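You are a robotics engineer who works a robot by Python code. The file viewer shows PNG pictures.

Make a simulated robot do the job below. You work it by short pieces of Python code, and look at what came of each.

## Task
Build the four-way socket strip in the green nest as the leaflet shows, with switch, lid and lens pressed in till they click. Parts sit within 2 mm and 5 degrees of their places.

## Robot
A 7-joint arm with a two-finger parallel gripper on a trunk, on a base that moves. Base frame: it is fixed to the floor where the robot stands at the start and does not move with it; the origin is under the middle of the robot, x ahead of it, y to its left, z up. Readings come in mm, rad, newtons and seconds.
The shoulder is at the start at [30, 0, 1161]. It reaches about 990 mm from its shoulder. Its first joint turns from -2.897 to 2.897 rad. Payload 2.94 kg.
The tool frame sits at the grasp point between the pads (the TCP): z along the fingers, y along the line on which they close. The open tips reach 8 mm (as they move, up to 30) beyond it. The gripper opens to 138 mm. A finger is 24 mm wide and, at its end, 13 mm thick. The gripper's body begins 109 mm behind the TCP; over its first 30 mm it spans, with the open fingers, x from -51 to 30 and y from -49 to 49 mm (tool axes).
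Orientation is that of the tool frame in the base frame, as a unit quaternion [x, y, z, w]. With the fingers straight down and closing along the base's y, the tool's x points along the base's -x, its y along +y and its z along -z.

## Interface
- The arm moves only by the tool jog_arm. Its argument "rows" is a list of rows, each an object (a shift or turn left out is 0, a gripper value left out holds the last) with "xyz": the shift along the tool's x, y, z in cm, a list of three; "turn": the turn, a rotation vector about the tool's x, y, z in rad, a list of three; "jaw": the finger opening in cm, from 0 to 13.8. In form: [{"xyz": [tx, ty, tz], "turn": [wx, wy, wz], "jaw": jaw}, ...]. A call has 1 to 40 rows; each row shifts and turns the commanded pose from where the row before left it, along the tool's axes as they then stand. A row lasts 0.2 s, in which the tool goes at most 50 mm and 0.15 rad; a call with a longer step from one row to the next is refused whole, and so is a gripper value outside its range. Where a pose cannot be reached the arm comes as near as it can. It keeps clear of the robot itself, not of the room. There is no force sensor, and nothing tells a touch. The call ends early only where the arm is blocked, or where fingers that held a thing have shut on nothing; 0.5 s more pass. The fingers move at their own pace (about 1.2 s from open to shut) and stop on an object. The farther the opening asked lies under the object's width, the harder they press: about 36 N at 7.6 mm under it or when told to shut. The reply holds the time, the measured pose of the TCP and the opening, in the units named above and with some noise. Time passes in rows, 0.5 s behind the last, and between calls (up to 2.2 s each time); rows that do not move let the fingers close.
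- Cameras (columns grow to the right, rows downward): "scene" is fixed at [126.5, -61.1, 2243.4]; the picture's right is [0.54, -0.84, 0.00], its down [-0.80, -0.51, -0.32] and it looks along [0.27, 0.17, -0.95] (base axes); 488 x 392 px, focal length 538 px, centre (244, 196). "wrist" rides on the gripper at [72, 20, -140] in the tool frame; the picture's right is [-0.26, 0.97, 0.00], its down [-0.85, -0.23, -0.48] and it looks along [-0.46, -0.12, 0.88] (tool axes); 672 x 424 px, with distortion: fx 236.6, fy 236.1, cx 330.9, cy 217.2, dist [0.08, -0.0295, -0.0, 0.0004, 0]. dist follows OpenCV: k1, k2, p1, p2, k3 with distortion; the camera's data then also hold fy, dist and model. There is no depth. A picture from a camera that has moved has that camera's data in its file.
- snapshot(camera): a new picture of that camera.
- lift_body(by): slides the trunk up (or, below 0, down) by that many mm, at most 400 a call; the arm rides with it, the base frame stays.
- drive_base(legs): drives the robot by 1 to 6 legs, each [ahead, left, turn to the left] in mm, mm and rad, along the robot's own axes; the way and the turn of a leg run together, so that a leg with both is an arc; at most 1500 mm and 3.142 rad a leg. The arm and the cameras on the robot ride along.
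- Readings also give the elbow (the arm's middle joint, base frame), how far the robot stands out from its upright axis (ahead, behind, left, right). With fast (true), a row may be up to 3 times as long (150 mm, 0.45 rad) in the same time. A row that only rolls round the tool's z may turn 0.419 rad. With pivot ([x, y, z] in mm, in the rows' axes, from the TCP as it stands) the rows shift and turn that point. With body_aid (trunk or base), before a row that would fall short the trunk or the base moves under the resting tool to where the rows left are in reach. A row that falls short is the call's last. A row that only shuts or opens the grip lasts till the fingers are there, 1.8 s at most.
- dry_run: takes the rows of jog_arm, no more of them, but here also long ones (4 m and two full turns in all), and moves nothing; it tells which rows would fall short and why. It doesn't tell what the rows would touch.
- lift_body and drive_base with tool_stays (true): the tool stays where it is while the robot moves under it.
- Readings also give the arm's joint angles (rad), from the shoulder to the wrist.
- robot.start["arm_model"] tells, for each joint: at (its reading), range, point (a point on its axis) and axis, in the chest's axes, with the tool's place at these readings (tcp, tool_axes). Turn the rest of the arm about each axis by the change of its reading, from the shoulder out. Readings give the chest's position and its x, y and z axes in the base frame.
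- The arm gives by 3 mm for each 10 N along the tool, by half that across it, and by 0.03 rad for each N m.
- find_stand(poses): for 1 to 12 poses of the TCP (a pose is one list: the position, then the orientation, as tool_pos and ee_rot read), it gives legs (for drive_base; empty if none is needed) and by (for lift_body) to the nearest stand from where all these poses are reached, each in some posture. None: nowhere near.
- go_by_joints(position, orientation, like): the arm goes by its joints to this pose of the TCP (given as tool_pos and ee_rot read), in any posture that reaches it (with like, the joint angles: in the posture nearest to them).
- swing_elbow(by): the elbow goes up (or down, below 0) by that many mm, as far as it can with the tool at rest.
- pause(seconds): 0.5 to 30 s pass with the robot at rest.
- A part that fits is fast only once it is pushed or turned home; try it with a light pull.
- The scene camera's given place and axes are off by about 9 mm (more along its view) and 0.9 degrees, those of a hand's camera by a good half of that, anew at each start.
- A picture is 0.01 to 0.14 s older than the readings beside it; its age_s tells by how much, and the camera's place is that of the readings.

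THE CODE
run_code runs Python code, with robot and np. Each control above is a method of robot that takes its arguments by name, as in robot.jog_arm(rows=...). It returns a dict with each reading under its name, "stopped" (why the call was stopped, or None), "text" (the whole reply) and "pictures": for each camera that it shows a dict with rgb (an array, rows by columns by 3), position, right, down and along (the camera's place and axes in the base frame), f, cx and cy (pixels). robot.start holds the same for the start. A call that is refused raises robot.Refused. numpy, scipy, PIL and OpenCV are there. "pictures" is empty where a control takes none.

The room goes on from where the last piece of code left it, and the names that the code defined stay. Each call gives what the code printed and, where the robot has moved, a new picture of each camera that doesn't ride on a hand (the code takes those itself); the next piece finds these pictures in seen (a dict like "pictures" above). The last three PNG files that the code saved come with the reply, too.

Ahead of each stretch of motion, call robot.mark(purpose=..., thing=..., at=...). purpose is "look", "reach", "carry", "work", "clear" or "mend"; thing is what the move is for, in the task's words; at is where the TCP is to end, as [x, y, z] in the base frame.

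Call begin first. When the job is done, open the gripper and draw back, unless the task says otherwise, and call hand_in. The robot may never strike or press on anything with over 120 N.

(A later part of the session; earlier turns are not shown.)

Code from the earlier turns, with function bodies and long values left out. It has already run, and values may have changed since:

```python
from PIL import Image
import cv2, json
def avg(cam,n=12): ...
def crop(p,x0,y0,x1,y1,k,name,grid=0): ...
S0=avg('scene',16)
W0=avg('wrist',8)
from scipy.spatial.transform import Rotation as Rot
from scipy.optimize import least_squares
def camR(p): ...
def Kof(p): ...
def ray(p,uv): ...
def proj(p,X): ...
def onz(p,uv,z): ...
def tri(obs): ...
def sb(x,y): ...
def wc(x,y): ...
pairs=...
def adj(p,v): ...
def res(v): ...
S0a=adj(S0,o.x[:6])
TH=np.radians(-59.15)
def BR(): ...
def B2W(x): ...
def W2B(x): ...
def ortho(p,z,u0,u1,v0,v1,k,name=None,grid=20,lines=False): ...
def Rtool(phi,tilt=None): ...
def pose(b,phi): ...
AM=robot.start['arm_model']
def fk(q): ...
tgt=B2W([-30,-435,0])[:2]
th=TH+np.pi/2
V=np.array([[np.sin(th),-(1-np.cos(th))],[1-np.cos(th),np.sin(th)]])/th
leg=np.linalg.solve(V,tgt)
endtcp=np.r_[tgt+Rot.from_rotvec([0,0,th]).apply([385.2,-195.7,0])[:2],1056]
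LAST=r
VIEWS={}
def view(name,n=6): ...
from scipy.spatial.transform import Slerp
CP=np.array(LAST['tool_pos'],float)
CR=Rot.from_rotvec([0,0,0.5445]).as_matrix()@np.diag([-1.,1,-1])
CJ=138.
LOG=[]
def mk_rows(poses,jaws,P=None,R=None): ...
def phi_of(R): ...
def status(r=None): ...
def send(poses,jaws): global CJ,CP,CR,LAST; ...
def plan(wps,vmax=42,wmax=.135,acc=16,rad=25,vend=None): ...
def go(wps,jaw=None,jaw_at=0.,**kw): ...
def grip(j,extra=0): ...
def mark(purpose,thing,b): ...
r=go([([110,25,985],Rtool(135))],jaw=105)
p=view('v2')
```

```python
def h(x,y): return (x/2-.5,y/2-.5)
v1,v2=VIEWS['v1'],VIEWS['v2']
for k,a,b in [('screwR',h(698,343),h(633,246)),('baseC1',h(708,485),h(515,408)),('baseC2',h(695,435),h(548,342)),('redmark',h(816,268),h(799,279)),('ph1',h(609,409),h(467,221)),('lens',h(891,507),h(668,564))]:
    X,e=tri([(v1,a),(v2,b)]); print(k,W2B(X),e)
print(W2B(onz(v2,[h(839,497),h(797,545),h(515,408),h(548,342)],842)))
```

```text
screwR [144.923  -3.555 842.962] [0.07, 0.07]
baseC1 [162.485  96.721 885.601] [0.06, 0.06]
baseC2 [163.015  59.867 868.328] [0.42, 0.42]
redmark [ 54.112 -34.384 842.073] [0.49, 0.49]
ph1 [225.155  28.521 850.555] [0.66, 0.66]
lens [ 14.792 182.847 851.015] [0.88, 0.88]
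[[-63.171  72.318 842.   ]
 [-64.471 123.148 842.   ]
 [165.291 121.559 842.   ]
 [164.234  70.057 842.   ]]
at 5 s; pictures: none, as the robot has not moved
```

```python
VIEWS['v0']=W0; W0['tool_pos']=np.array([385.2,-195.7,1056.2]); W0['ee_rot']=np.array([0,1.,0,0]); W0['gw']=138.
for n in ['v0','v1','v2']:
    p=VIEWS[n]; R=Rot.from_quat(p['ee_rot']).as_matrix(); print(R.T@(p['position']-p['tool_pos']),(R.T@camR(p)).T.ravel())
OBS={}
def ob(view,**kw):
    for k,v in kw.items(): OBS.setdefault(k,{})[view]=np.array(v,float)
for k,(a,b) in pairs.items():
    ob('S0',**{k:a}); ob('v0',**{k:b})
del OBS['sw']
ob('v1',screwR=h(698,343),screwL=h(1102,240),baseC1=h(708,485),baseC2=h(695,435),redmark=h(816,268),pinkh1=h(609,409),pinkh2=h(597,392),lens=h(891,507),lidc1=h(1257,193),lidc2=h(1175,210),corner=h(476,300),redpad=h(741,441))
ob('v2',screwR=h(633,246),baseC1=h(515,408),baseC2=h(548,342),redmark=h(799,279),pinkh1=h(467,221),pinkh2=h(469,183),lens=h(668,564),lidhole=h(856,656),lidc3=h(866,673),redpad=h(589,393))
def camadj(p,he,dv=np.zeros(6)):
    q=dict(p); R0=camR(p); U,_,Vt=np.linalg.svd(R0); R0=U@Vt
    D=Rot.from_rotvec(dv[:3]).as_matrix()
    R=D@R0@Rot.from_rotvec(he[:3]).as_matrix(); q['right'],q['down'],q['along']=R.T
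    q['position']=p['tool_pos']+D@(p['position']+R0@he[3:6]-p['tool_pos'])+dv[3:6]; return q
def BA():
    vn=sorted({v for o in OBS.values() for v in o if v!='S0'}); pn=[k for k in OBS if len(OBS[k])>1]
    X0=np.array([tri([((S0a if v=='S0' else VIEWS[v]),uv) for v,uv in OBS[k].items()])[0] for k in pn])
    def un(x):
        cams={v:camadj(VIEWS[v],x[:6],x[12+6*i:18+6*i]) for i,v in enumerate(vn)}; cams['S0']=adj(S0,x[6:12])
        return cams,dict(zip(pn,x[12+6*len(vn):].reshape(-1,3)))
    def res(x):
        cams,D=un(x); r=[]
        for v,c in cams.items():
            ks=[k for k in pn if v in OBS[k]]
            r.append((proj(c,[D[k] for k in ks])-np.array([OBS[k][v] for k in ks])).ravel()/.5)
        r+=[x[:3]/.007,x[3:6]/4,x[6:9]/.014,x[9:12]/8,(x[12:12+6*len(vn)].reshape(-1,6)/np.r_[[.0015]*3,[.4]*3]).ravel()]
        for a,b in [('screwL','screwR'),('lidc1','lidc2'),('lidc1','lidc3'),('pinkh1','pinkh2'),('baseC1','baseC2')]: r.append([(D[a][2]-D[b][2])/.3])
        return np.concatenate(r)
    o=least_squares(res,np.r_[np.zeros(12+6*len(vn)),X0.ravel()],loss='soft_l1',x_scale='jac')
    cams,D=un(o.x); sd=np.sqrt(np.diag(np.linalg.inv(o.jac.T@o.jac)))
    print('cost',o.cost,'he',o.x[:6],'sd',sd[:6],'scene',o.x[6:12])
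    for i,k in enumerate(pn): print(k,W2B(D[k]),sd[12+6*len(vn)+3*i:][:3])
    return o.x,cams,D
x,CAMS,D=BA()
```

```text
[  71.7   18.5 -138.9] [-0.262  0.965 -0.    -0.849 -0.231 -0.475 -0.459 -0.124  0.88 ]
[  72.838   20.322 -138.4  ] [-0.262  0.965 -0.003 -0.848 -0.232 -0.476 -0.46  -0.122  0.879]
[  73.532   18.783 -139.862] [-0.262  0.965 -0.001 -0.849 -0.231 -0.475 -0.459 -0.123  0.88 ]
cost 15.800085082589558 he [ 0.002  0.003 -0.005 -4.619 -1.124  1.502] sd [0.003 0.004 0.005 2.095 2.487 3.897] scene [-0.014 -0.017 -0.012  1.786 -4.113 17.69 ]
screwL [-142.659    2.01   816.916] [1.123 1.466 5.176]
screwR [148.877   1.302 816.929] [1.677 1.547 5.18 ]
redmark [ 52.187 -32.913 819.035] [1.176 1.139 5.169]
lidc1 [-238.965   -3.585  817.568] [1.362 1.826 5.162]
lidc2 [-186.256   -5.961  817.591] [1.186 1.525 5.162]
lidc3 [-229.449  229.037  817.564] [2.416 2.682 5.169]
lidhole [-203.17   213.58   819.652] [2.286 2.634 5.327]
pinkh1 [234.192  35.363 828.601] [2.413 2.041 5.52 ]
pinkh2 [239.013  17.303 828.604] [2.35  2.066 5.518]
lens [  8.259 199.982 826.334] [2.361 2.205 5.467]
baseC1 [168.81  126.388 835.669] [2.633 1.988 5.577]
baseC2 [168.297  73.632 835.683] [2.274 1.776 5.575]
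redpad [130.43   98.191 821.96 ] [2.316 1.856 5.75 ]
corner [312.611 -71.763 803.792] [2.743 2.708 6.023]
at 5 s; pictures: none, as the robot has not moved
```

```python
r=go([([52,99,895],Rtool(180))],jaw=76)
p=view('v3'); crop(p,0,0,672,424,2,'a.png',40)
crop(p,240,0,420,290,4,'b.png',20)
```

```text
t 7.3 stopped None | meas [ 50.776  97.684 895.8  ] phi -179.93 zax [-0.004 -0.005 -1.   ] gw 76.3 | cmd [ 52.  99. 895.] phi -180.00 | q [0.321, 0.707, 0.199, 1.754, -0.194, 0.705, -1.587] chest z 1160.7
at 7 s; pictures: scene, a.png, b.png
```

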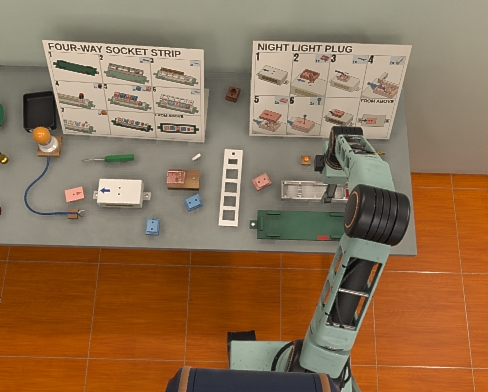

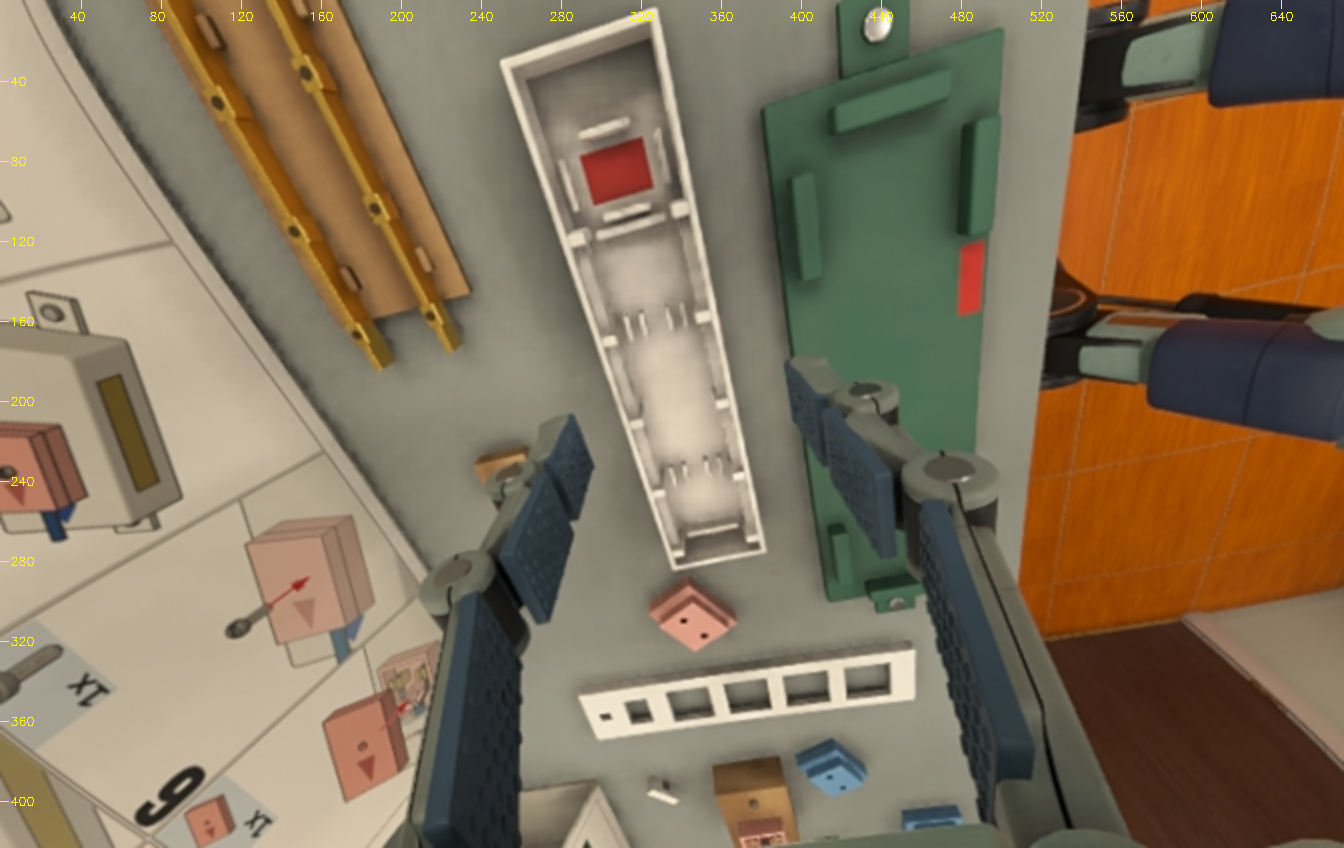

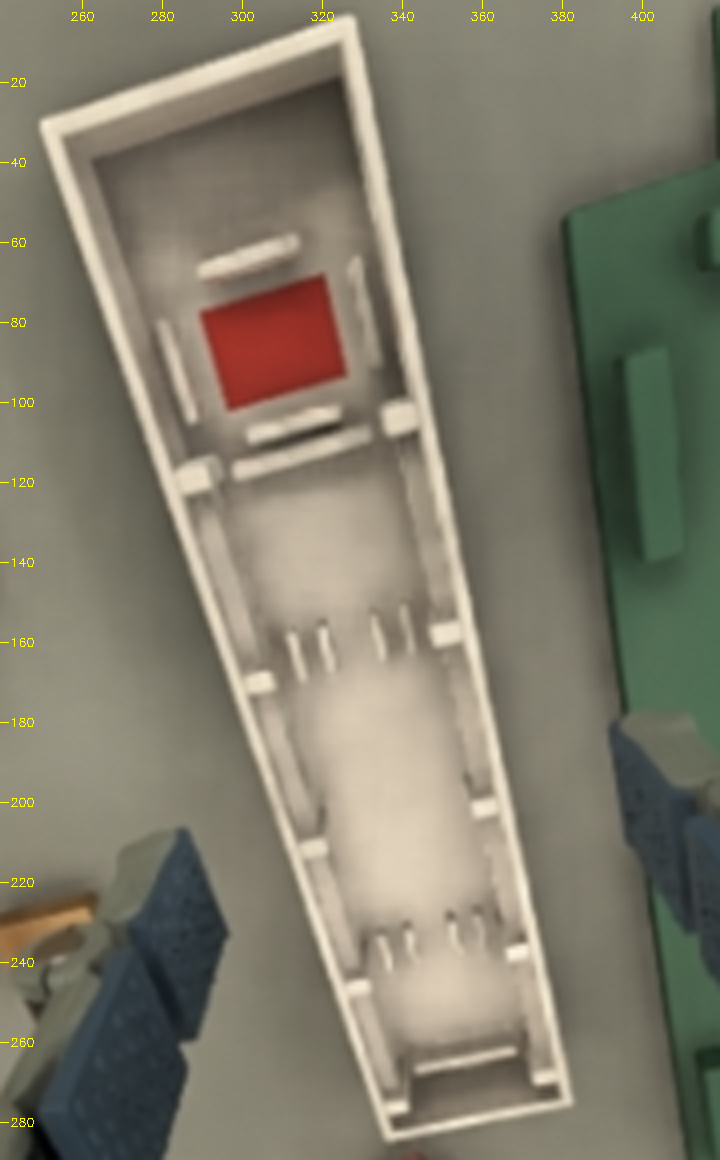

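```python
def q4(x,y): return (240+x/4-.5,y/4-.5)
ob('v3',screwR=h(877,24),screwL=h(897,603),baseC1=q4(40,122),baseC2=q4(355,14),baseC3=q4(573,1104),baseC4=q4(386,1141),redmark=h(971,278),redpad=q4(274,343),
   lidhole=h(605,716),lidc1=h(915,699),lidc3=h(597,739),lidc2=h(914,649),lidc4=h(580,696),p2h1=h(684,621),p2h2=h(704,636),
   rp1=q4(200,313),rp2=q4(325,274),rp3=q4(347,375),rp4=q4(228,411),n1=h(764,109),n2=h(1004,29),n4=h(828,601))
ob('v2',baseC3=h(839,497),baseC4=h(797,545),lidc4=h(826,652),p2h1=h(838,568),p2h2=h(861,568),rp1=h(571,401),rp2=h(587,373),rp3=h(608,385),rp4=h(591,413),n1=h(622,316),n2=h(689,191),n3=h(1019,405),b2h1=h(1248,608),b2h2=h(1269,593))
ob('v1',n1=h(724,384),n2=h(704,287),n3=h(1092,182),n4=h(1075,302))
ob('v0',n1=wc(297,679),n2=wc(194,588),n3=wc(738,201))
ob('S0',n1=sb(993,511),n2=sb(1000,709),n3=sb(331,688),n4=sb(335,491),p2h1=sb(382,273),p2h2=sb(343,294),lidc4=sb(232,70),baseC3=sb(499,411),baseC4=sb(502,283),b2h1=(458/3-.5,667/3-.5),b2h2=(456/3-.5,688/3-.5))
def mosaic(name,items,r=9,k=8,cols=10,CA=None,D=None):
    tiles=[]
    for pt,v in items:
        im=(S0 if v=='S0' else VIEWS[v])['rgb']; u=OBS[pt][v]; n=2*r*k
        M=np.array([[1/k,0,u[0]-(n/2-.5)/k],[0,1/k,u[1]-(n/2-.5)/k]])
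        t=cv2.warpAffine(im,M,(n,n),flags=cv2.INTER_CUBIC|cv2.WARP_INVERSE_MAP)
        cv2.circle(t,(n//2,n//2),2,(0,255,255),-1)
        if CA is not None and pt in D:
            e=(proj(CA[v],D[pt])[0]-u)*k+n/2; cv2.circle(t,(int(e[0]),int(e[1])),4,(255,0,255),1)
        cv2.putText(t,pt+' '+v,(2,12),0,.42,(255,255,0),1); tiles.append(t)
    while len(tiles)%cols: tiles.append(np.zeros_like(tiles[0]))
    Image.fromarray(np.vstack([np.hstack(tiles[i:i+cols]) for i in range(0,len(tiles),cols)])).save(name)
def blob(im,uv,r=3,dark=True):
    g=im.astype(float).mean(2) if im.ndim==3 else im
    u=np.array(uv,float)
    for it in range(6):
        x0,y0=np.round(u).astype(int); R=int(np.ceil(r))+1
        Y,X=np.mgrid[y0-R:y0+R+1,x0-R:x0+R+1]; G=g[Y,X]*(-1 if dark else 1); d=np.hypot(X-u[0],Y-u[1])
        bg=np.median(G[(d>r-1)&(d<r+.7)]); w=np.clip(G-bg-.2*(G[d<r].max()-bg),0,None)*(d<r)
        u=np.array([(w*X).sum(),(w*Y).sum()])/w.sum()
    return u
for k in ['pinkh1','pinkh2','p2h1','p2h2','b2h1','b2h2','lidhole']:
    for v in OBS[k]: OBS[k][v]=blob((S0 if v=='S0' else VIEWS[v])['f32'],OBS[k][v],2.5 if v=='S0' else 4)
x,CAMS,D=BA()
it=[(k,v) for k in OBS for v in OBS[k] if v!='S0']
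mosaic('a.png',it,CA=CAMS,D=D)
```

```text
cost 41.157434965051266 he [ 0.003  0.    -0.003 -5.477 -2.09   0.994] sd [0.002 0.003 0.004 1.304 2.301 3.78 ] scene [-0.015 -0.015 -0.013  2.079 -3.352 22.39 ]
screwL [-142.826    1.898  814.195] [0.872 0.971 4.581]
screwR [149.804   0.423 814.22 ] [1.048 0.976 4.584]
redmark [ 53.254 -33.85  816.93 ] [0.718 0.648 4.587]
lidc1 [-239.161   -4.107  815.703] [1.211 1.393 4.588]
lidc2 [-186.293   -6.207  815.674] [1.004 1.106 4.586]
lidc3 [-228.876  229.812  815.663] [1.806 1.916 4.596]
lidhole [-202.765  214.084  817.203] [1.672 1.994 4.673]
pinkh1 [235.544  34.518 828.532] [2.329 1.438 6.206]
pinkh2 [240.282  15.96  828.473] [2.183 1.49  6.207]
lens [  9.356 200.635 823.535] [1.672 1.885 4.952]
baseC1 [170.26  126.353 832.885] [1.548 1.351 4.76 ]
baseC2 [169.889  73.305 832.91 ] [1.291 1.196 4.753]
redpad [131.941 100.005 816.384] [1.27  1.172 5.122]
corner [314.833 -73.377 801.123] [2.318 2.001 5.601]
baseC3 [-63.967  74.857 831.568] [1.051 1.468 4.734]
baseC4 [-64.003 127.777 831.92 ] [1.133 1.856 4.802]
lidc4 [-175.311  224.869  817.299] [1.663 2.424 4.786]
p2h1 [-111.758  133.172  825.81 ] [1.185 1.754 4.713]
p2h2 [-127.817  123.853  826.047] [1.197 1.742 4.7  ]
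rp1 [140.426 112.89  812.57 ] [1.429 1.25  5.403]
rp2 [140.087  87.351 814.769] [1.236 1.151 5.184]
rp3 [123.122  87.788 814.895] [1.159 1.121 5.202]
rp4 [123.287 112.987 814.643] [1.344 1.276 5.5  ]
n1 [136.572  41.295 814.642] [1.043 0.999 4.732]
n2 [136.29  -41.123 815.121] [0.975 0.88  4.588]
n4 [-130.41    43.318  814.688] [1.026 1.368 4.701]
n3 [-129.72   -39.489  815.07 ] [0.772 1.    4.609]
b2h1 [-421.336   -3.866  826.373] [2.195 2.636 4.759]
b2h2 [-422.401  -23.032  825.996] [2.202 2.612 4.754]
at 7 s; pictures: a.png
```

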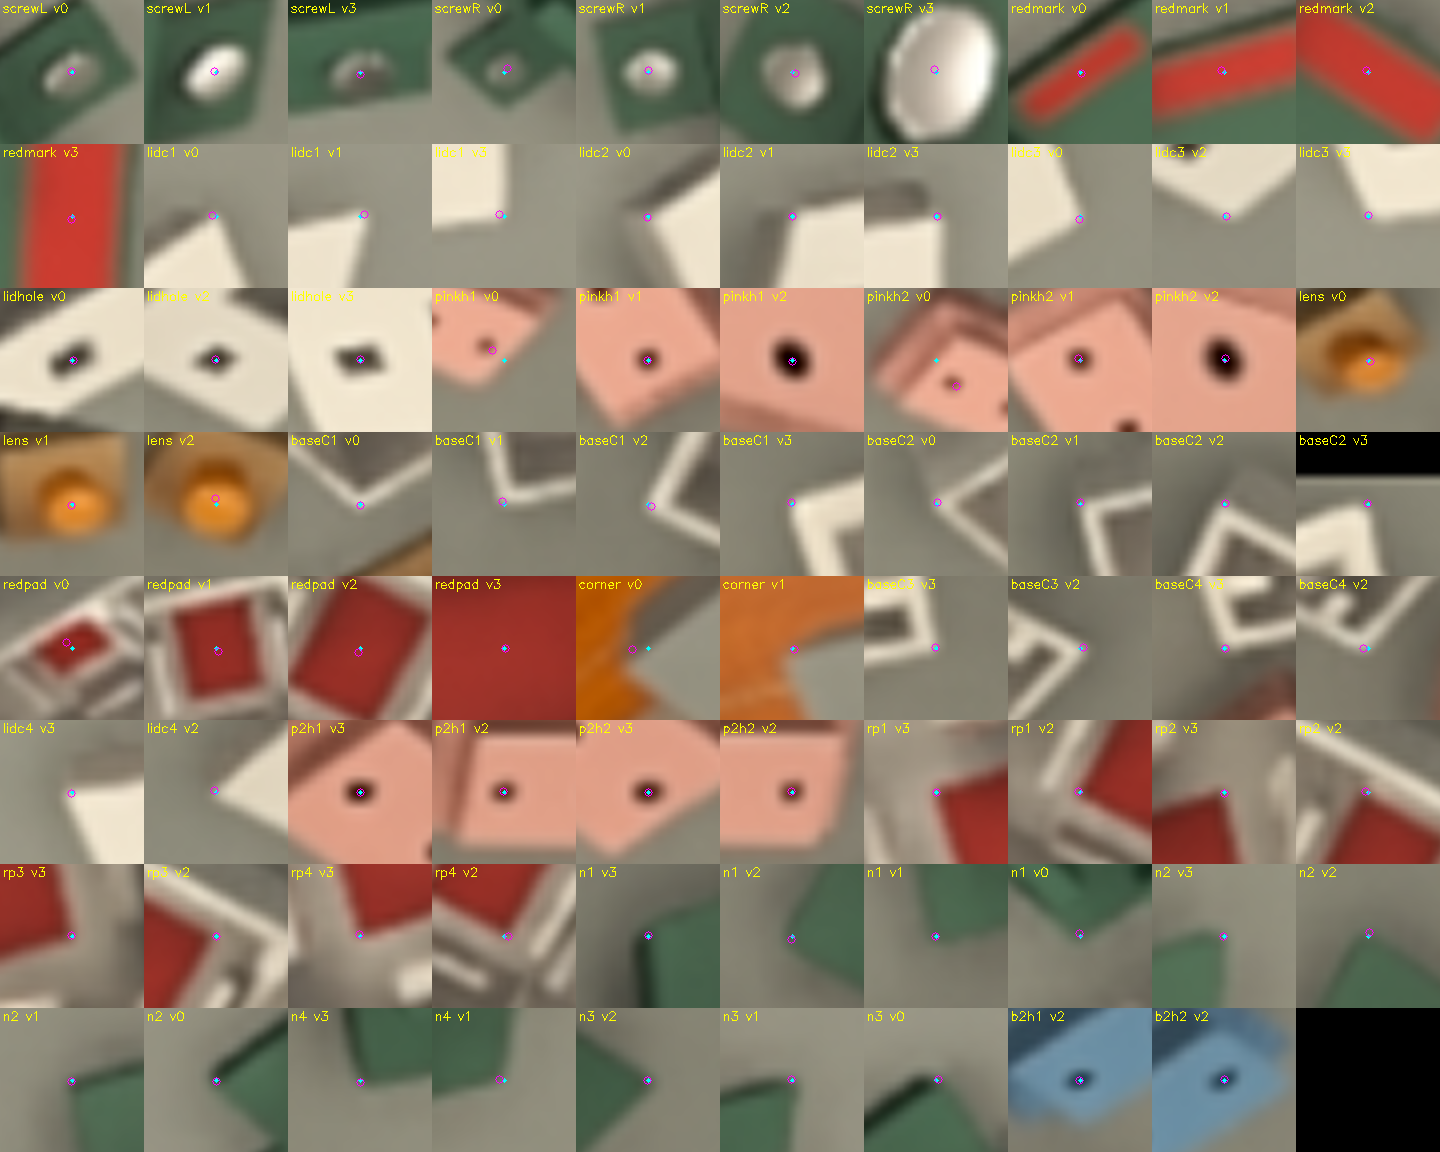

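```python
ob('v0',pinkh1=blob(W0['f32'],pairs['pinkh1'][1],2.5),pinkh2=blob(W0['f32'],pairs['pinkh2'][1],2.5))
del OBS['corner'],OBS['redpad'],OBS['lens']
def tile(p,x0,y0,w,hh,k,grid=10):
    im=p['rgb']; c=np.ascontiguousarray(cv2.resize(im[y0:y0+hh,x0:x0+w],None,fx=k,fy=k,interpolation=cv2.INTER_CUBIC))
    c=(255*(c/255.)**.75).astype(np.uint8)
    for x in range((x0//grid+1)*grid,x0+w,grid):
        X=int((x-x0+.5)*k); cv2.line(c,(X,0),(X,8),(255,255,0),1); cv2.putText(c,str(x),(X-12,20),0,.4,(255,255,0),1)
    for y in range((y0//grid+1)*grid,y0+hh,grid):
        Y=int((y-y0+.5)*k); cv2.line(c,(0,Y),(8,Y),(255,255,0),1); cv2.putText(c,str(y),(10,Y+4),0,.4,(255,255,0),1)
    return c
v3=VIEWS['v3']
T={'v1':[(190,220),(440,165)],'v2':[(220,205),(405,165)],'v3':[(245,195),(380,168)]}
Image.fromarray(np.vstack([np.hstack([tile(VIEWS[v],*T[v][s],70,80,7) for v in T]) for s in (0,1)])).save('a.png')
```

```text
at 7 s; pictures: a.png
```

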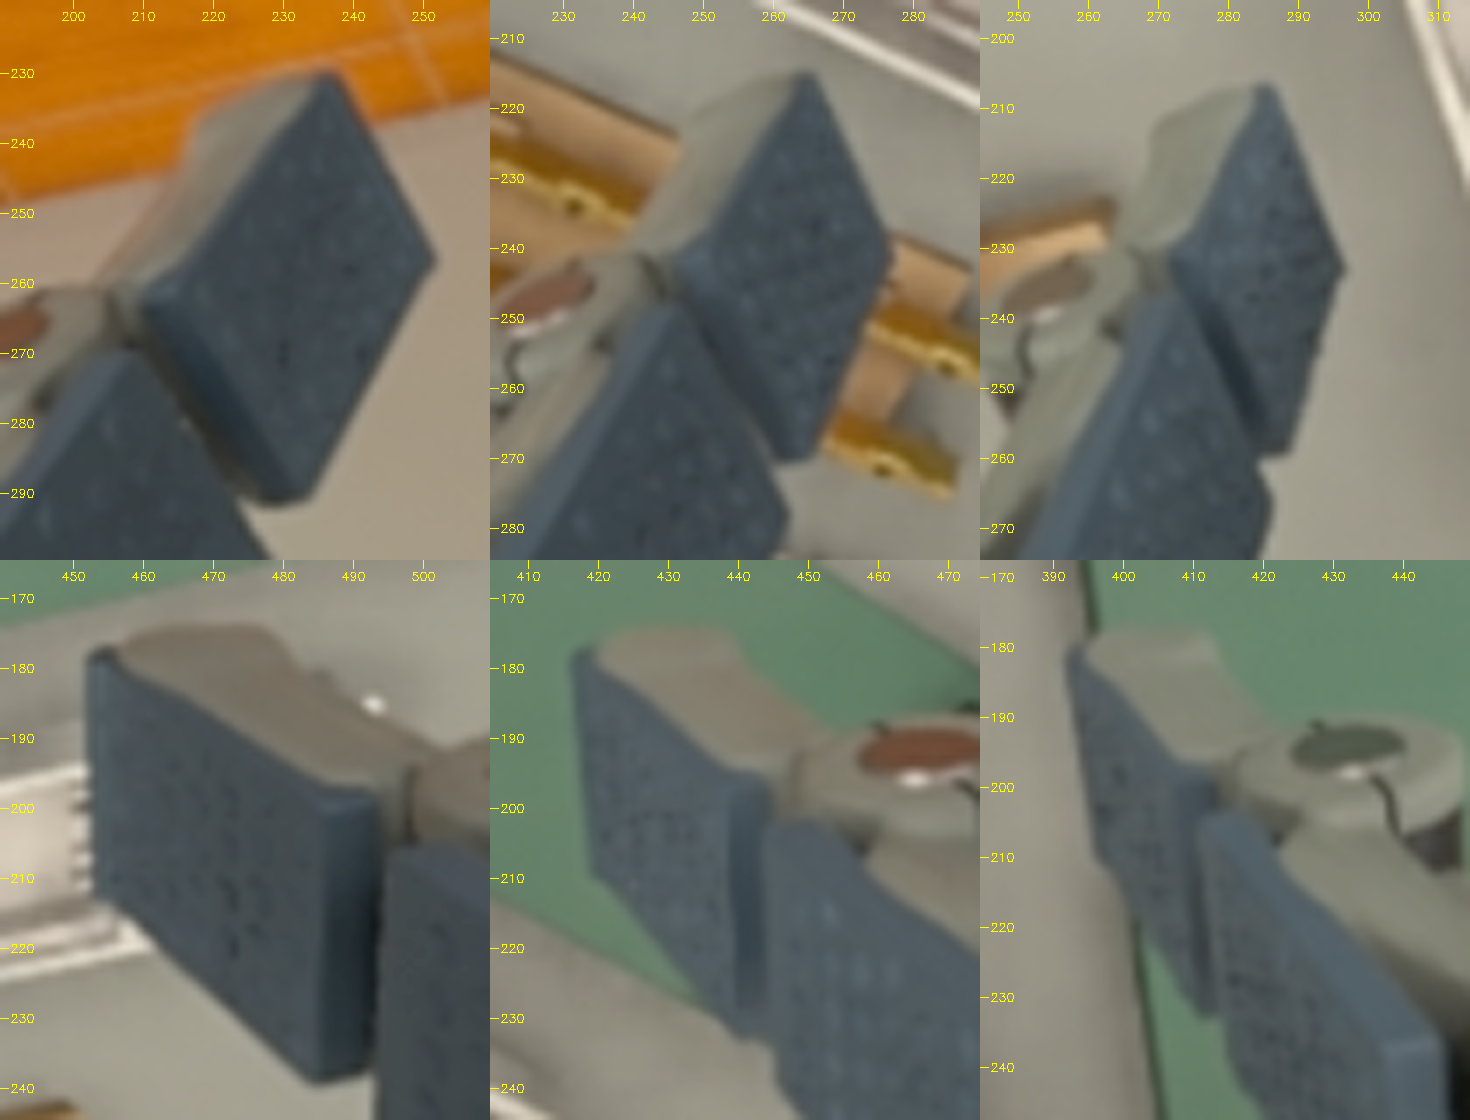

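```python
def tp(v,s,X,Y):
    c=list(T).index(v); return (T[v][s][0]+(X-490*c)/7-.5,T[v][s][1]+(Y-560*s)/7-.5)
PADS={'v1':(138.,[tp('v1',0,*a) for a in [(338,68),(439,262),(308,503),(178,300)]],[tp('v1',1,*a) for a in [(86,650),(94,897),(314,1085),(322,795)]]),
'v2':(104.8,[tp('v2',0,*a) for a in [(812,70),(895,256),(810,462),(708,265)]],[tp('v2',1,*a) for a in [(570,648),(590,875),(735,1038),(730,775)]]),
'v3':(76.2,[tp('v3',0,*a) for a in [(1272,82),(1346,268),(1290,455),(1200,262)]],[tp('v3',1,*a) for a in [(1065,648),(1094,860),(1197,1018),(1180,770)]])}
# nominal camera in tool frame
al=np.array([-.4590,-.1244,.8797]); al/=np.linalg.norm(al); ri=np.cross(al,[0,0,1.]); ri/=np.linalg.norm(ri); print(ri)
RC0=np.stack([ri,np.cross(al,ri),al],1); PC0=np.array([72.4,19.6,-139.6])
def toolcam(he):
    R=RC0@Rot.from_rotvec(he[:3]).as_matrix()
    return dict(position=PC0+RC0@he[3:6],right=R[:,0],down=R[:,1],along=R[:,2],f=236.6,fy=236.1,cx=330.9,cy=217.2,dist=W0['dist'])
tc=toolcam(x[:6]); print(tc['position'],W0['dist'].tolist())
for v,(g,L,R_) in PADS.items():
    for s,pts in ((-1,L),(1,R_)):
        r=ray(tc,pts); t=(s*g/2-tc['position'][1])/r[:,1]; print(v,s,(tc['position']+r*t[:,None])[:,[0,2]].ravel())
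def padres(he,pp,ppo=(0,0)):
    tc=toolcam(he); r=[]
    for i,(v,(g,L,R_)) in enumerate(PADS.items()):
        zt=pp[3+i]; w=pp[0]; l=pp[1]
        for s,pts in ((-1,L),(1,R_)):
            y=s*(g/2+pp[2]); r.append(((proj(tc,[[w,y,zt],[-w,y,zt],[-w,y,zt-l],[w,y,zt-l]])-np.array(pts))/np.array([.5,.5,.6,1])[:,None]).ravel())
    return np.r_[np.concatenate(r),pp[2]/.4]
o=least_squares(lambda y:np.r_[padres(y[:6],y[6:]),y[:3]/.01,(RC0@y[3:6])[2]/.01],np.r_[np.zeros(6),12,28,0,8,18,24])
print(o.cost,o.x,toolcam(o.x[:6])['position']); print(o.fun)
```

```text
[-0.262  0.965  0.   ]
[  75.151   14.671 -137.731] [0.08, -0.0295, -0.0, 0.0004, 0.0]
v1 -1 [  9.862   2.704 -14.408   2.326 -12.864 -32.413   9.934 -32.668]
v1 1 [ 14.399  -6.687  -8.731  -6.905  -6.352 -39.781  15.983 -39.492]
v2 -1 [  9.931  16.212 -14.04   15.947 -12.615 -19.514   9.891 -19.639]
v2 1 [ 15.894   2.814  -7.523   3.797  -4.318 -30.134  18.822 -32.333]
v3 -1 [  9.219  24.017 -15.295  24.053 -13.44  -12.192   9.439 -13.183]
v3 1 [ 17.606   3.473  -5.119   5.317  -1.192 -29.304  22.229 -33.96 ]
35.21261417276508 [ 0.024  0.004 -0.004 -8.387  1.715  0.927 11.701 33.874  0.608 -0.796 12.408 18.615] [  72.712   10.995 -139.6  ]
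[-1.179 -0.146 -1.623 -0.508  0.128  1.137 -0.267 -1.769  0.17  -0.523  0.209 -2.7   -0.106  0.718 -0.153  0.852  0.241  0.319 -0.03   0.613  1.908  0.618
  0.702 -1.975  0.132  0.978  0.91  -1.594 -0.366  1.368 -2.131  1.754 -0.13   0.376 -0.713  0.336  1.434  0.601  0.839 -2.371  0.457  0.117  1.223 -1.288
 -0.161  0.869 -2.306  1.494  1.519  2.431  0.431 -0.389  0.   ]
at 7 s; pictures: none, as the robot has not moved
```

```python
def padres(he,pp,intr=None):
    tc=toolcam(he); r=[]
    if intr is not None: tc=setintr(tc,intr)
    for i,(v,(g,L,R_)) in enumerate(PADS.items()):
        zt=pp[5+i]; w=pp[0]; l=pp[1]; w2=pp[4]
        for s,pts in ((-1,L),(1,R_)):
            y=s*(g/2+pp[2]); y2=y+s*pp[3]
            e=((proj(tc,[[w,y,zt],[-w,y,zt],[-w2,y2,zt-l],[w2,y2,zt-l]])-np.array(pts))/np.array([.5,.5,.6,1])[:,None]).ravel()
            r.append(np.nan_to_num(e))
    return np.r_[np.concatenate(r),pp[2]/.5,pp[3]/1.,(pp[5]-8)/.5]
def setintr(c,k):
    c=dict(c); c['f']=236.6*(1+k[0]); c['fy']=236.1*(1+k[0]); c['cx']=330.9+k[1]; c['cy']=217.2+k[2]; c['dist']=np.array([.08+k[3],-.0295,0,.0004,0]); return c
LEVEL=[['screwL','screwR'],['lidc1','lidc2','lidc3','lidc4'],['pinkh1','pinkh2','p2h1','p2h2','b2h1','b2h2'],['baseC1','baseC2','baseC3','baseC4'],['n1','n2','n3','n4'],['rp1','rp2','rp3','rp4']]
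def BA(si=1.,show=True):
    vn=sorted({v for o in OBS.values() for v in o if v!='S0'}); pn=[k for k in OBS if len(OBS[k])>1]
    X0=np.array([tri([((S0a if v=='S0' else VIEWS[v]),uv) for v,uv in OBS[k].items()])[0] for k in pn])
    npd=5+len(PADS); a0=16+npd; a1=a0+6*len(vn)
    def un(x):
        cams={v:setintr(camadj(VIEWS[v],x[:6],x[a0+6*i:a0+6+6*i]),x[12:16]) for i,v in enumerate(vn)}; cams['S0']=adj(S0,x[6:12])
        return cams,dict(zip(pn,x[a1:].reshape(-1,3)))
    def res(x):
        cams,D=un(x); r=[]
        for v,c in cams.items():
            ks=[k for k in pn if v in OBS[k]]
            r.append((proj(c,[D[k] for k in ks])-np.array([OBS[k][v] for k in ks])).ravel()/.4)
        r+=[x[:3]/.008,x[3:6]/5,x[6:9]/.014,x[9:12]/12,x[12:16]/np.array([.005,1.5,1.5,.004])/si,(x[a0:a1].reshape(-1,6)/np.r_[[.0015]*3,[.5]*3]).ravel(),padres(x[:6],x[16:a0],x[12:16])]
        for g in LEVEL:
            z=np.array([D[a][2] for a in g if a in D]); r.append((z-z.mean())/.15)
        return np.concatenate(r)
    o=least_squares(res,np.r_[np.zeros(16),12,34,0,0,12,8,[22]*(len(PADS)-1),np.zeros(6*len(vn)),X0.ravel()],loss='soft_l1',f_scale=1.5,x_scale='jac')
    cams,D=un(o.x); sd=np.sqrt(np.diag(np.linalg.inv(o.jac.T@o.jac)))
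    print('cost',o.cost,len(o.fun)-len(o.x),'he',o.x[:6],'sd',sd[:6],'cam',toolcam(o.x[:6])['position'],'\nscene',o.x[6:12],'intr',o.x[12:16],sd[12:16],'\npads',o.x[16:a0],sd[16:a0])
    if show:
        for i,v in enumerate(vn): print(v,o.x[a0+6*i:a0+6*i+6])
        for i,k in enumerate(pn): print(k,W2B(D[k]),sd[a1+3*i:][:3])
    return o.x,cams,D
x,CAMS,D=BA(.01,False); print(W2B(D['baseC1']),W2B(D['baseC3']))
x,CAMS,D=BA()
```

```text
cost 45.110638341913344 173 he [ 0.004  0.002 -0.003 -7.996 -5.941  8.422] sd [0.002 0.002 0.001 0.292 0.395 0.886] cam [  75.67    12.202 -129.367] 
scene [-0.012 -0.008 -0.011  8.112 -9.2   29.098] intr [ 0.    -0.001 -0.     0.   ] [0.    0.015 0.015 0.   ] 
pads [12.023 32.515  0.423  1.216 11.649  7.953 21.113 27.235] [0.135 0.439 0.29  0.229 0.252 0.501 0.614 0.654]
[172.043 128.869 821.218] [-64.219  76.413 821.226]
cost 43.15571525852729 173 he [ 0.005  0.001 -0.002 -8.36  -6.127  8.467] sd [0.003 0.003 0.001 0.39  0.471 1.042] cam [  75.903   11.888 -129.238] 
scene [-0.014 -0.009 -0.011  9.263 -6.179 24.455] intr [ 0.001 -1.067 -0.504 -0.001] [0.004 0.619 0.774 0.002] 
pads [12.014 32.387  0.32   1.232 11.647  7.951 21.041 27.123] [0.135 0.446 0.291 0.234 0.252 0.501 0.617 0.658]
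v0 [ 0.    -0.     0.     0.027  0.317 -0.012]
v1 [-0.     0.     0.     0.111 -0.342  0.122]
v2 [ 0.     0.     0.001 -0.418  0.485 -0.193]
v3 [-0.    -0.001 -0.     0.223 -0.438  0.054]
screwL [-143.321    2.889  803.965] [0.676 0.832 1.233]
screwR [150.863   1.435 803.963] [0.516 0.623 1.233]
redmark [ 53.674 -33.029 806.672] [0.52  0.528 1.237]
lidc1 [-240.176   -3.227  805.711] [0.837 1.121 1.299]
lidc2 [-186.917   -5.298  805.672] [0.745 0.953 1.295]
lidc3 [-229.954  231.631  805.663] [0.884 1.587 1.305]
lidhole [-203.697  215.914  807.123] [0.831 1.656 1.514]
pinkh1 [237.912  36.009 815.951] [0.746 0.785 1.369]
pinkh2 [242.714  17.651 815.955] [0.721 0.799 1.368]
baseC1 [171.663 128.574 821.974] [0.702 0.65  1.35 ]
baseC2 [171.281  74.964 822.004] [0.568 0.62  1.343]
baseC3 [-63.902  76.252 821.98 ] [0.651 0.932 1.345]
baseC4 [-64.256 129.376 821.985] [0.661 1.034 1.346]
lidc4 [-177.658  227.641  805.709] [0.889 1.501 1.305]
p2h1 [-112.109  134.705  815.951] [0.669 1.115 1.365]
p2h2 [-128.426  125.416  815.956] [0.678 1.139 1.364]
rp1 [141.304 114.466 803.459] [0.691 0.647 1.782]
rp2 [141.065  89.086 803.474] [0.605 0.622 1.78 ]
rp3 [123.859  89.524 803.474] [0.585 0.621 1.78 ]
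rp4 [124.049 114.971 803.471] [0.659 0.668 1.781]
n1 [137.465  42.579 804.652] [0.529 0.59  1.202]
n2 [137.282 -40.458 804.687] [0.527 0.62  1.193]
n4 [-130.789   44.528  804.676] [0.681 0.926 1.202]
n3 [-130.209  -38.72   804.685] [0.69  0.777 1.197]
b2h1 [-424.27    -2.872  815.962] [1.478 1.915 1.368]
b2h2 [-424.976  -22.165  815.952] [1.534 1.884 1.368]
at 7 s; pictures: none, as the robot has not moved
```

```python
O=np.r_[np.mean([D[k] for k in('n1','n2','n3','n4')],0)[:2],0]; TH+=np.radians(-.37)
HE=x[:6].copy(); INTR=x[12:16].copy()
def tipz(g): return -39.2+np.sqrt(69.2**2-(g/2-18.3)**2)
for k in ['baseC1','baseC2','baseC3','baseC4','n1','n2','n3','n4','rp1','rp2','rp3','rp4']: print(k,W2B(D[k]))
ims=[ortho(CAMS[v],z,-75,175,68,134,6,None,10) for v,z in (('v3',822),('v3',810),('v2',810))]
Image.fromarray(np.vstack(ims)).save('a.png')
ims=[ortho(CAMS[v],z,-150,150,-45,45,5,None,10) for v,z in (('v3',812),('v2',812),('v1',812))]
Image.fromarray(np.vstack(ims)).save('b.png')
```

```text
baseC1 [167.404 127.676 821.974]
baseC2 [167.369  74.063 822.004]
baseC3 [-67.818  73.833 821.98 ]
baseC4 [-68.514 126.954 821.985]
n1 [133.763  41.462 804.652]
n2 [134.116 -41.575 804.687]
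n3 [-133.381  -41.564  804.685]
n4 [-134.498   41.678  804.676]
rp1 [137.137 113.372 803.459]
rp2 [137.062  87.991 803.474]
rp3 [119.854  88.317 803.474]
rp4 [119.879 113.765 803.471]
at 7 s; pictures: a.png, b.png
```

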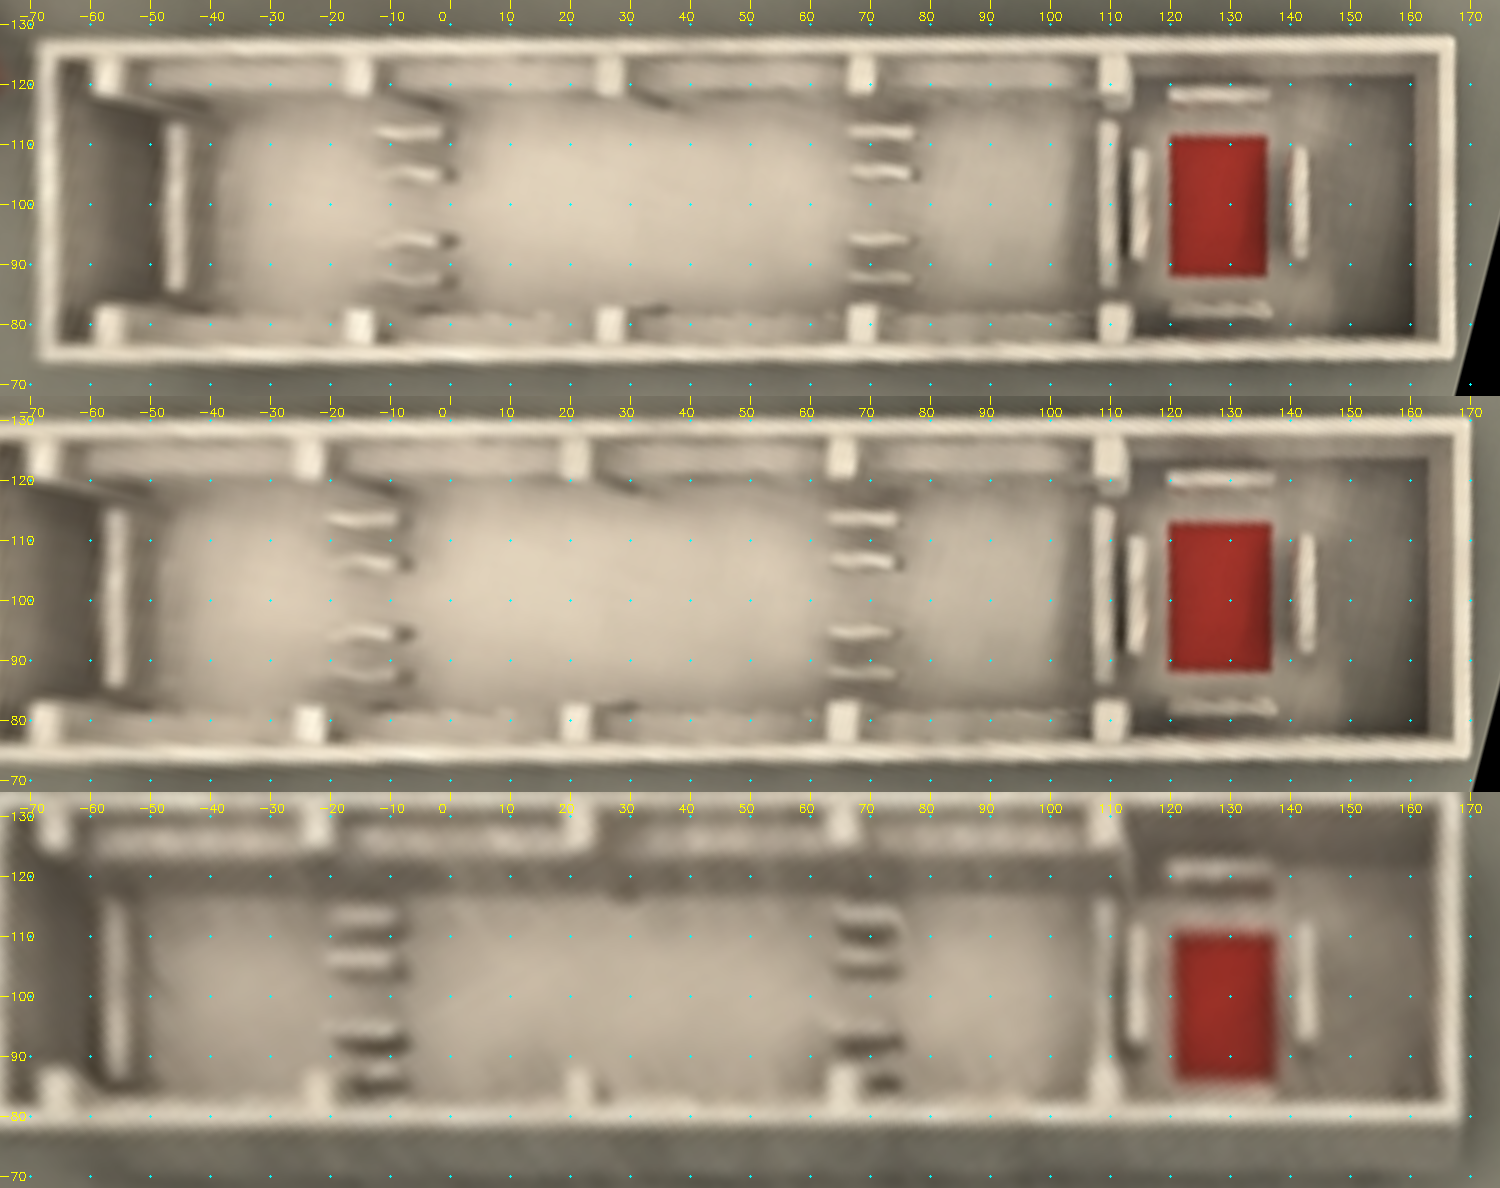

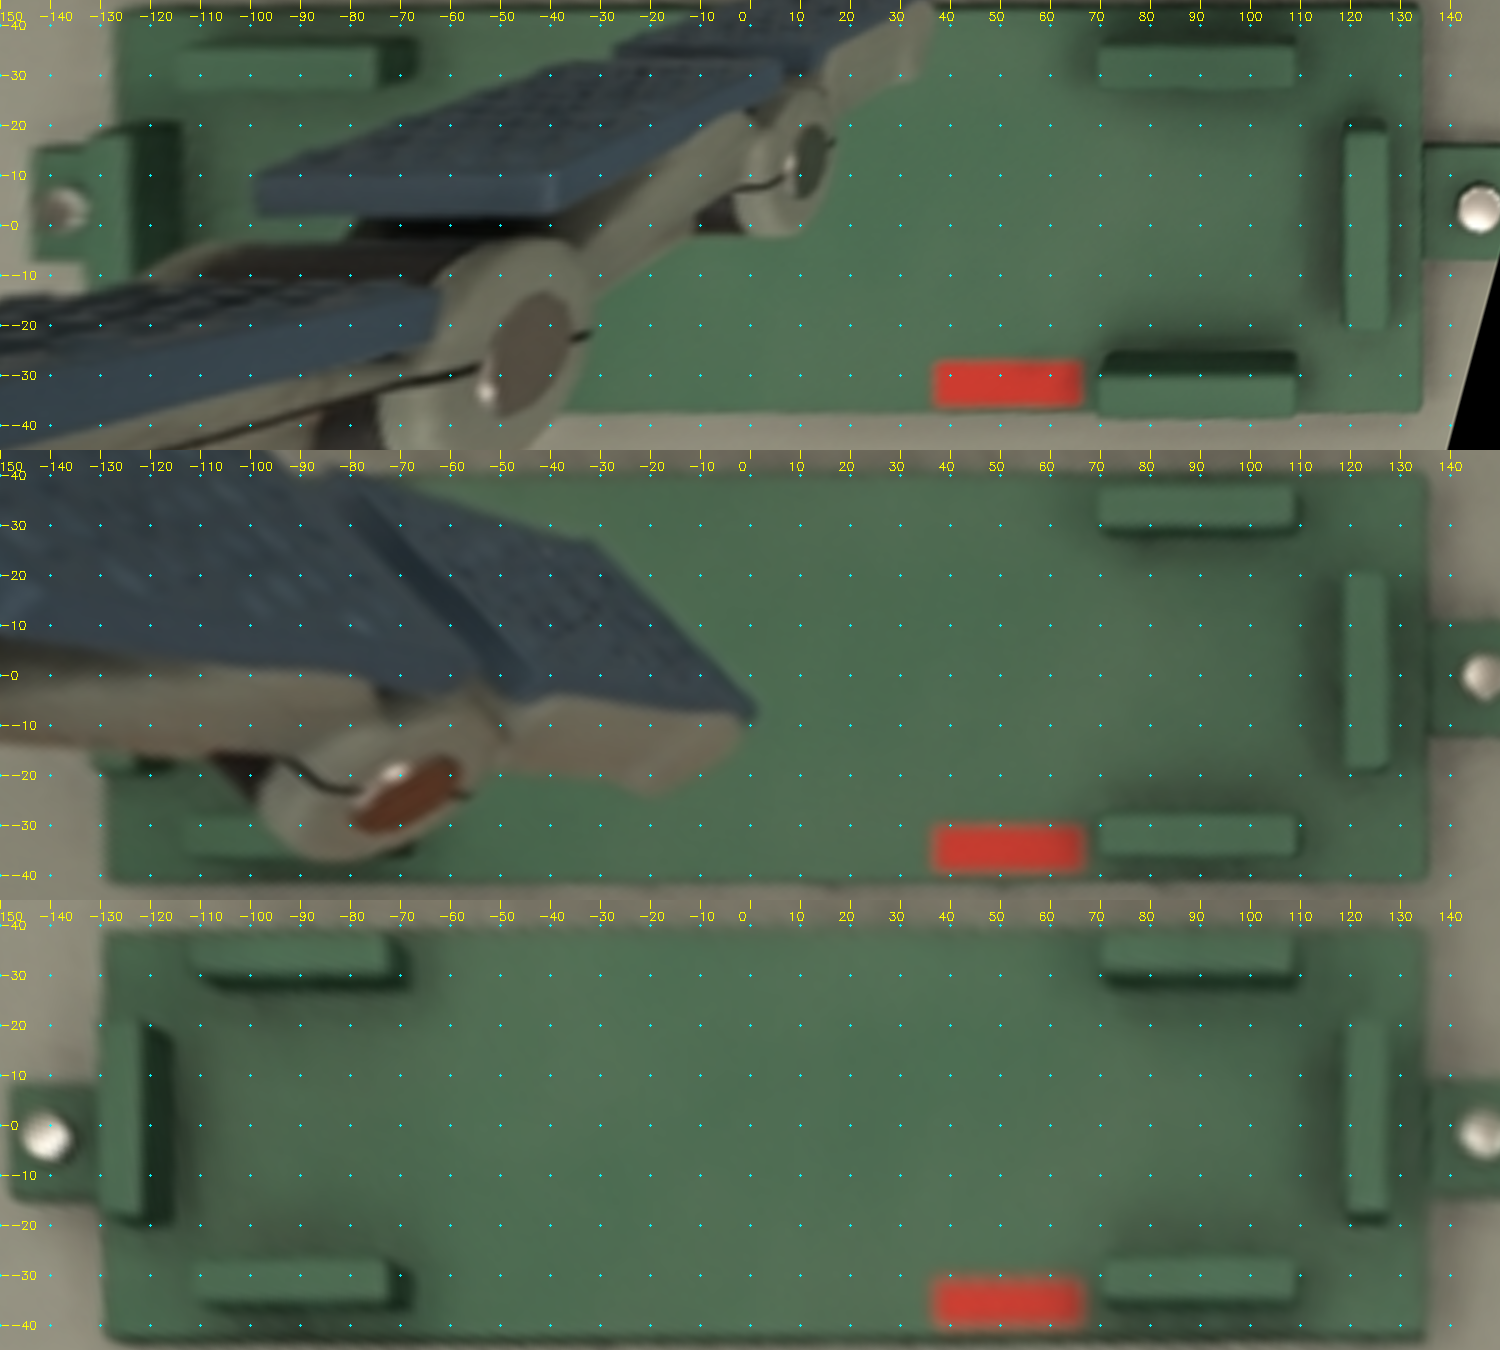

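```python
Image.fromarray(np.hstack([tile(v3,60,0,190,195,5),np.vstack([tile(v2,175,195,130,90,5),tile(VIEWS['v0'],395,275,130,105,5)])])).save('a.png')
Image.fromarray(np.vstack([np.hstack([tile(v2,180,152,56,56,8),tile(v1,292,222,56,56,8),tile(VIEWS['v0'],375,300,56,56,8)]),np.hstack([tile(v2,210,70,56,56,8),tile(v3,318,280,56,56,8),tile(v2,595,266,56,56,8)])])).save('b.png')
Image.fromarray(tile(v2,250,160,180,120,8)).save('c.png')
```

```text
at 7 s; pictures: a.png, b.png, c.png
```

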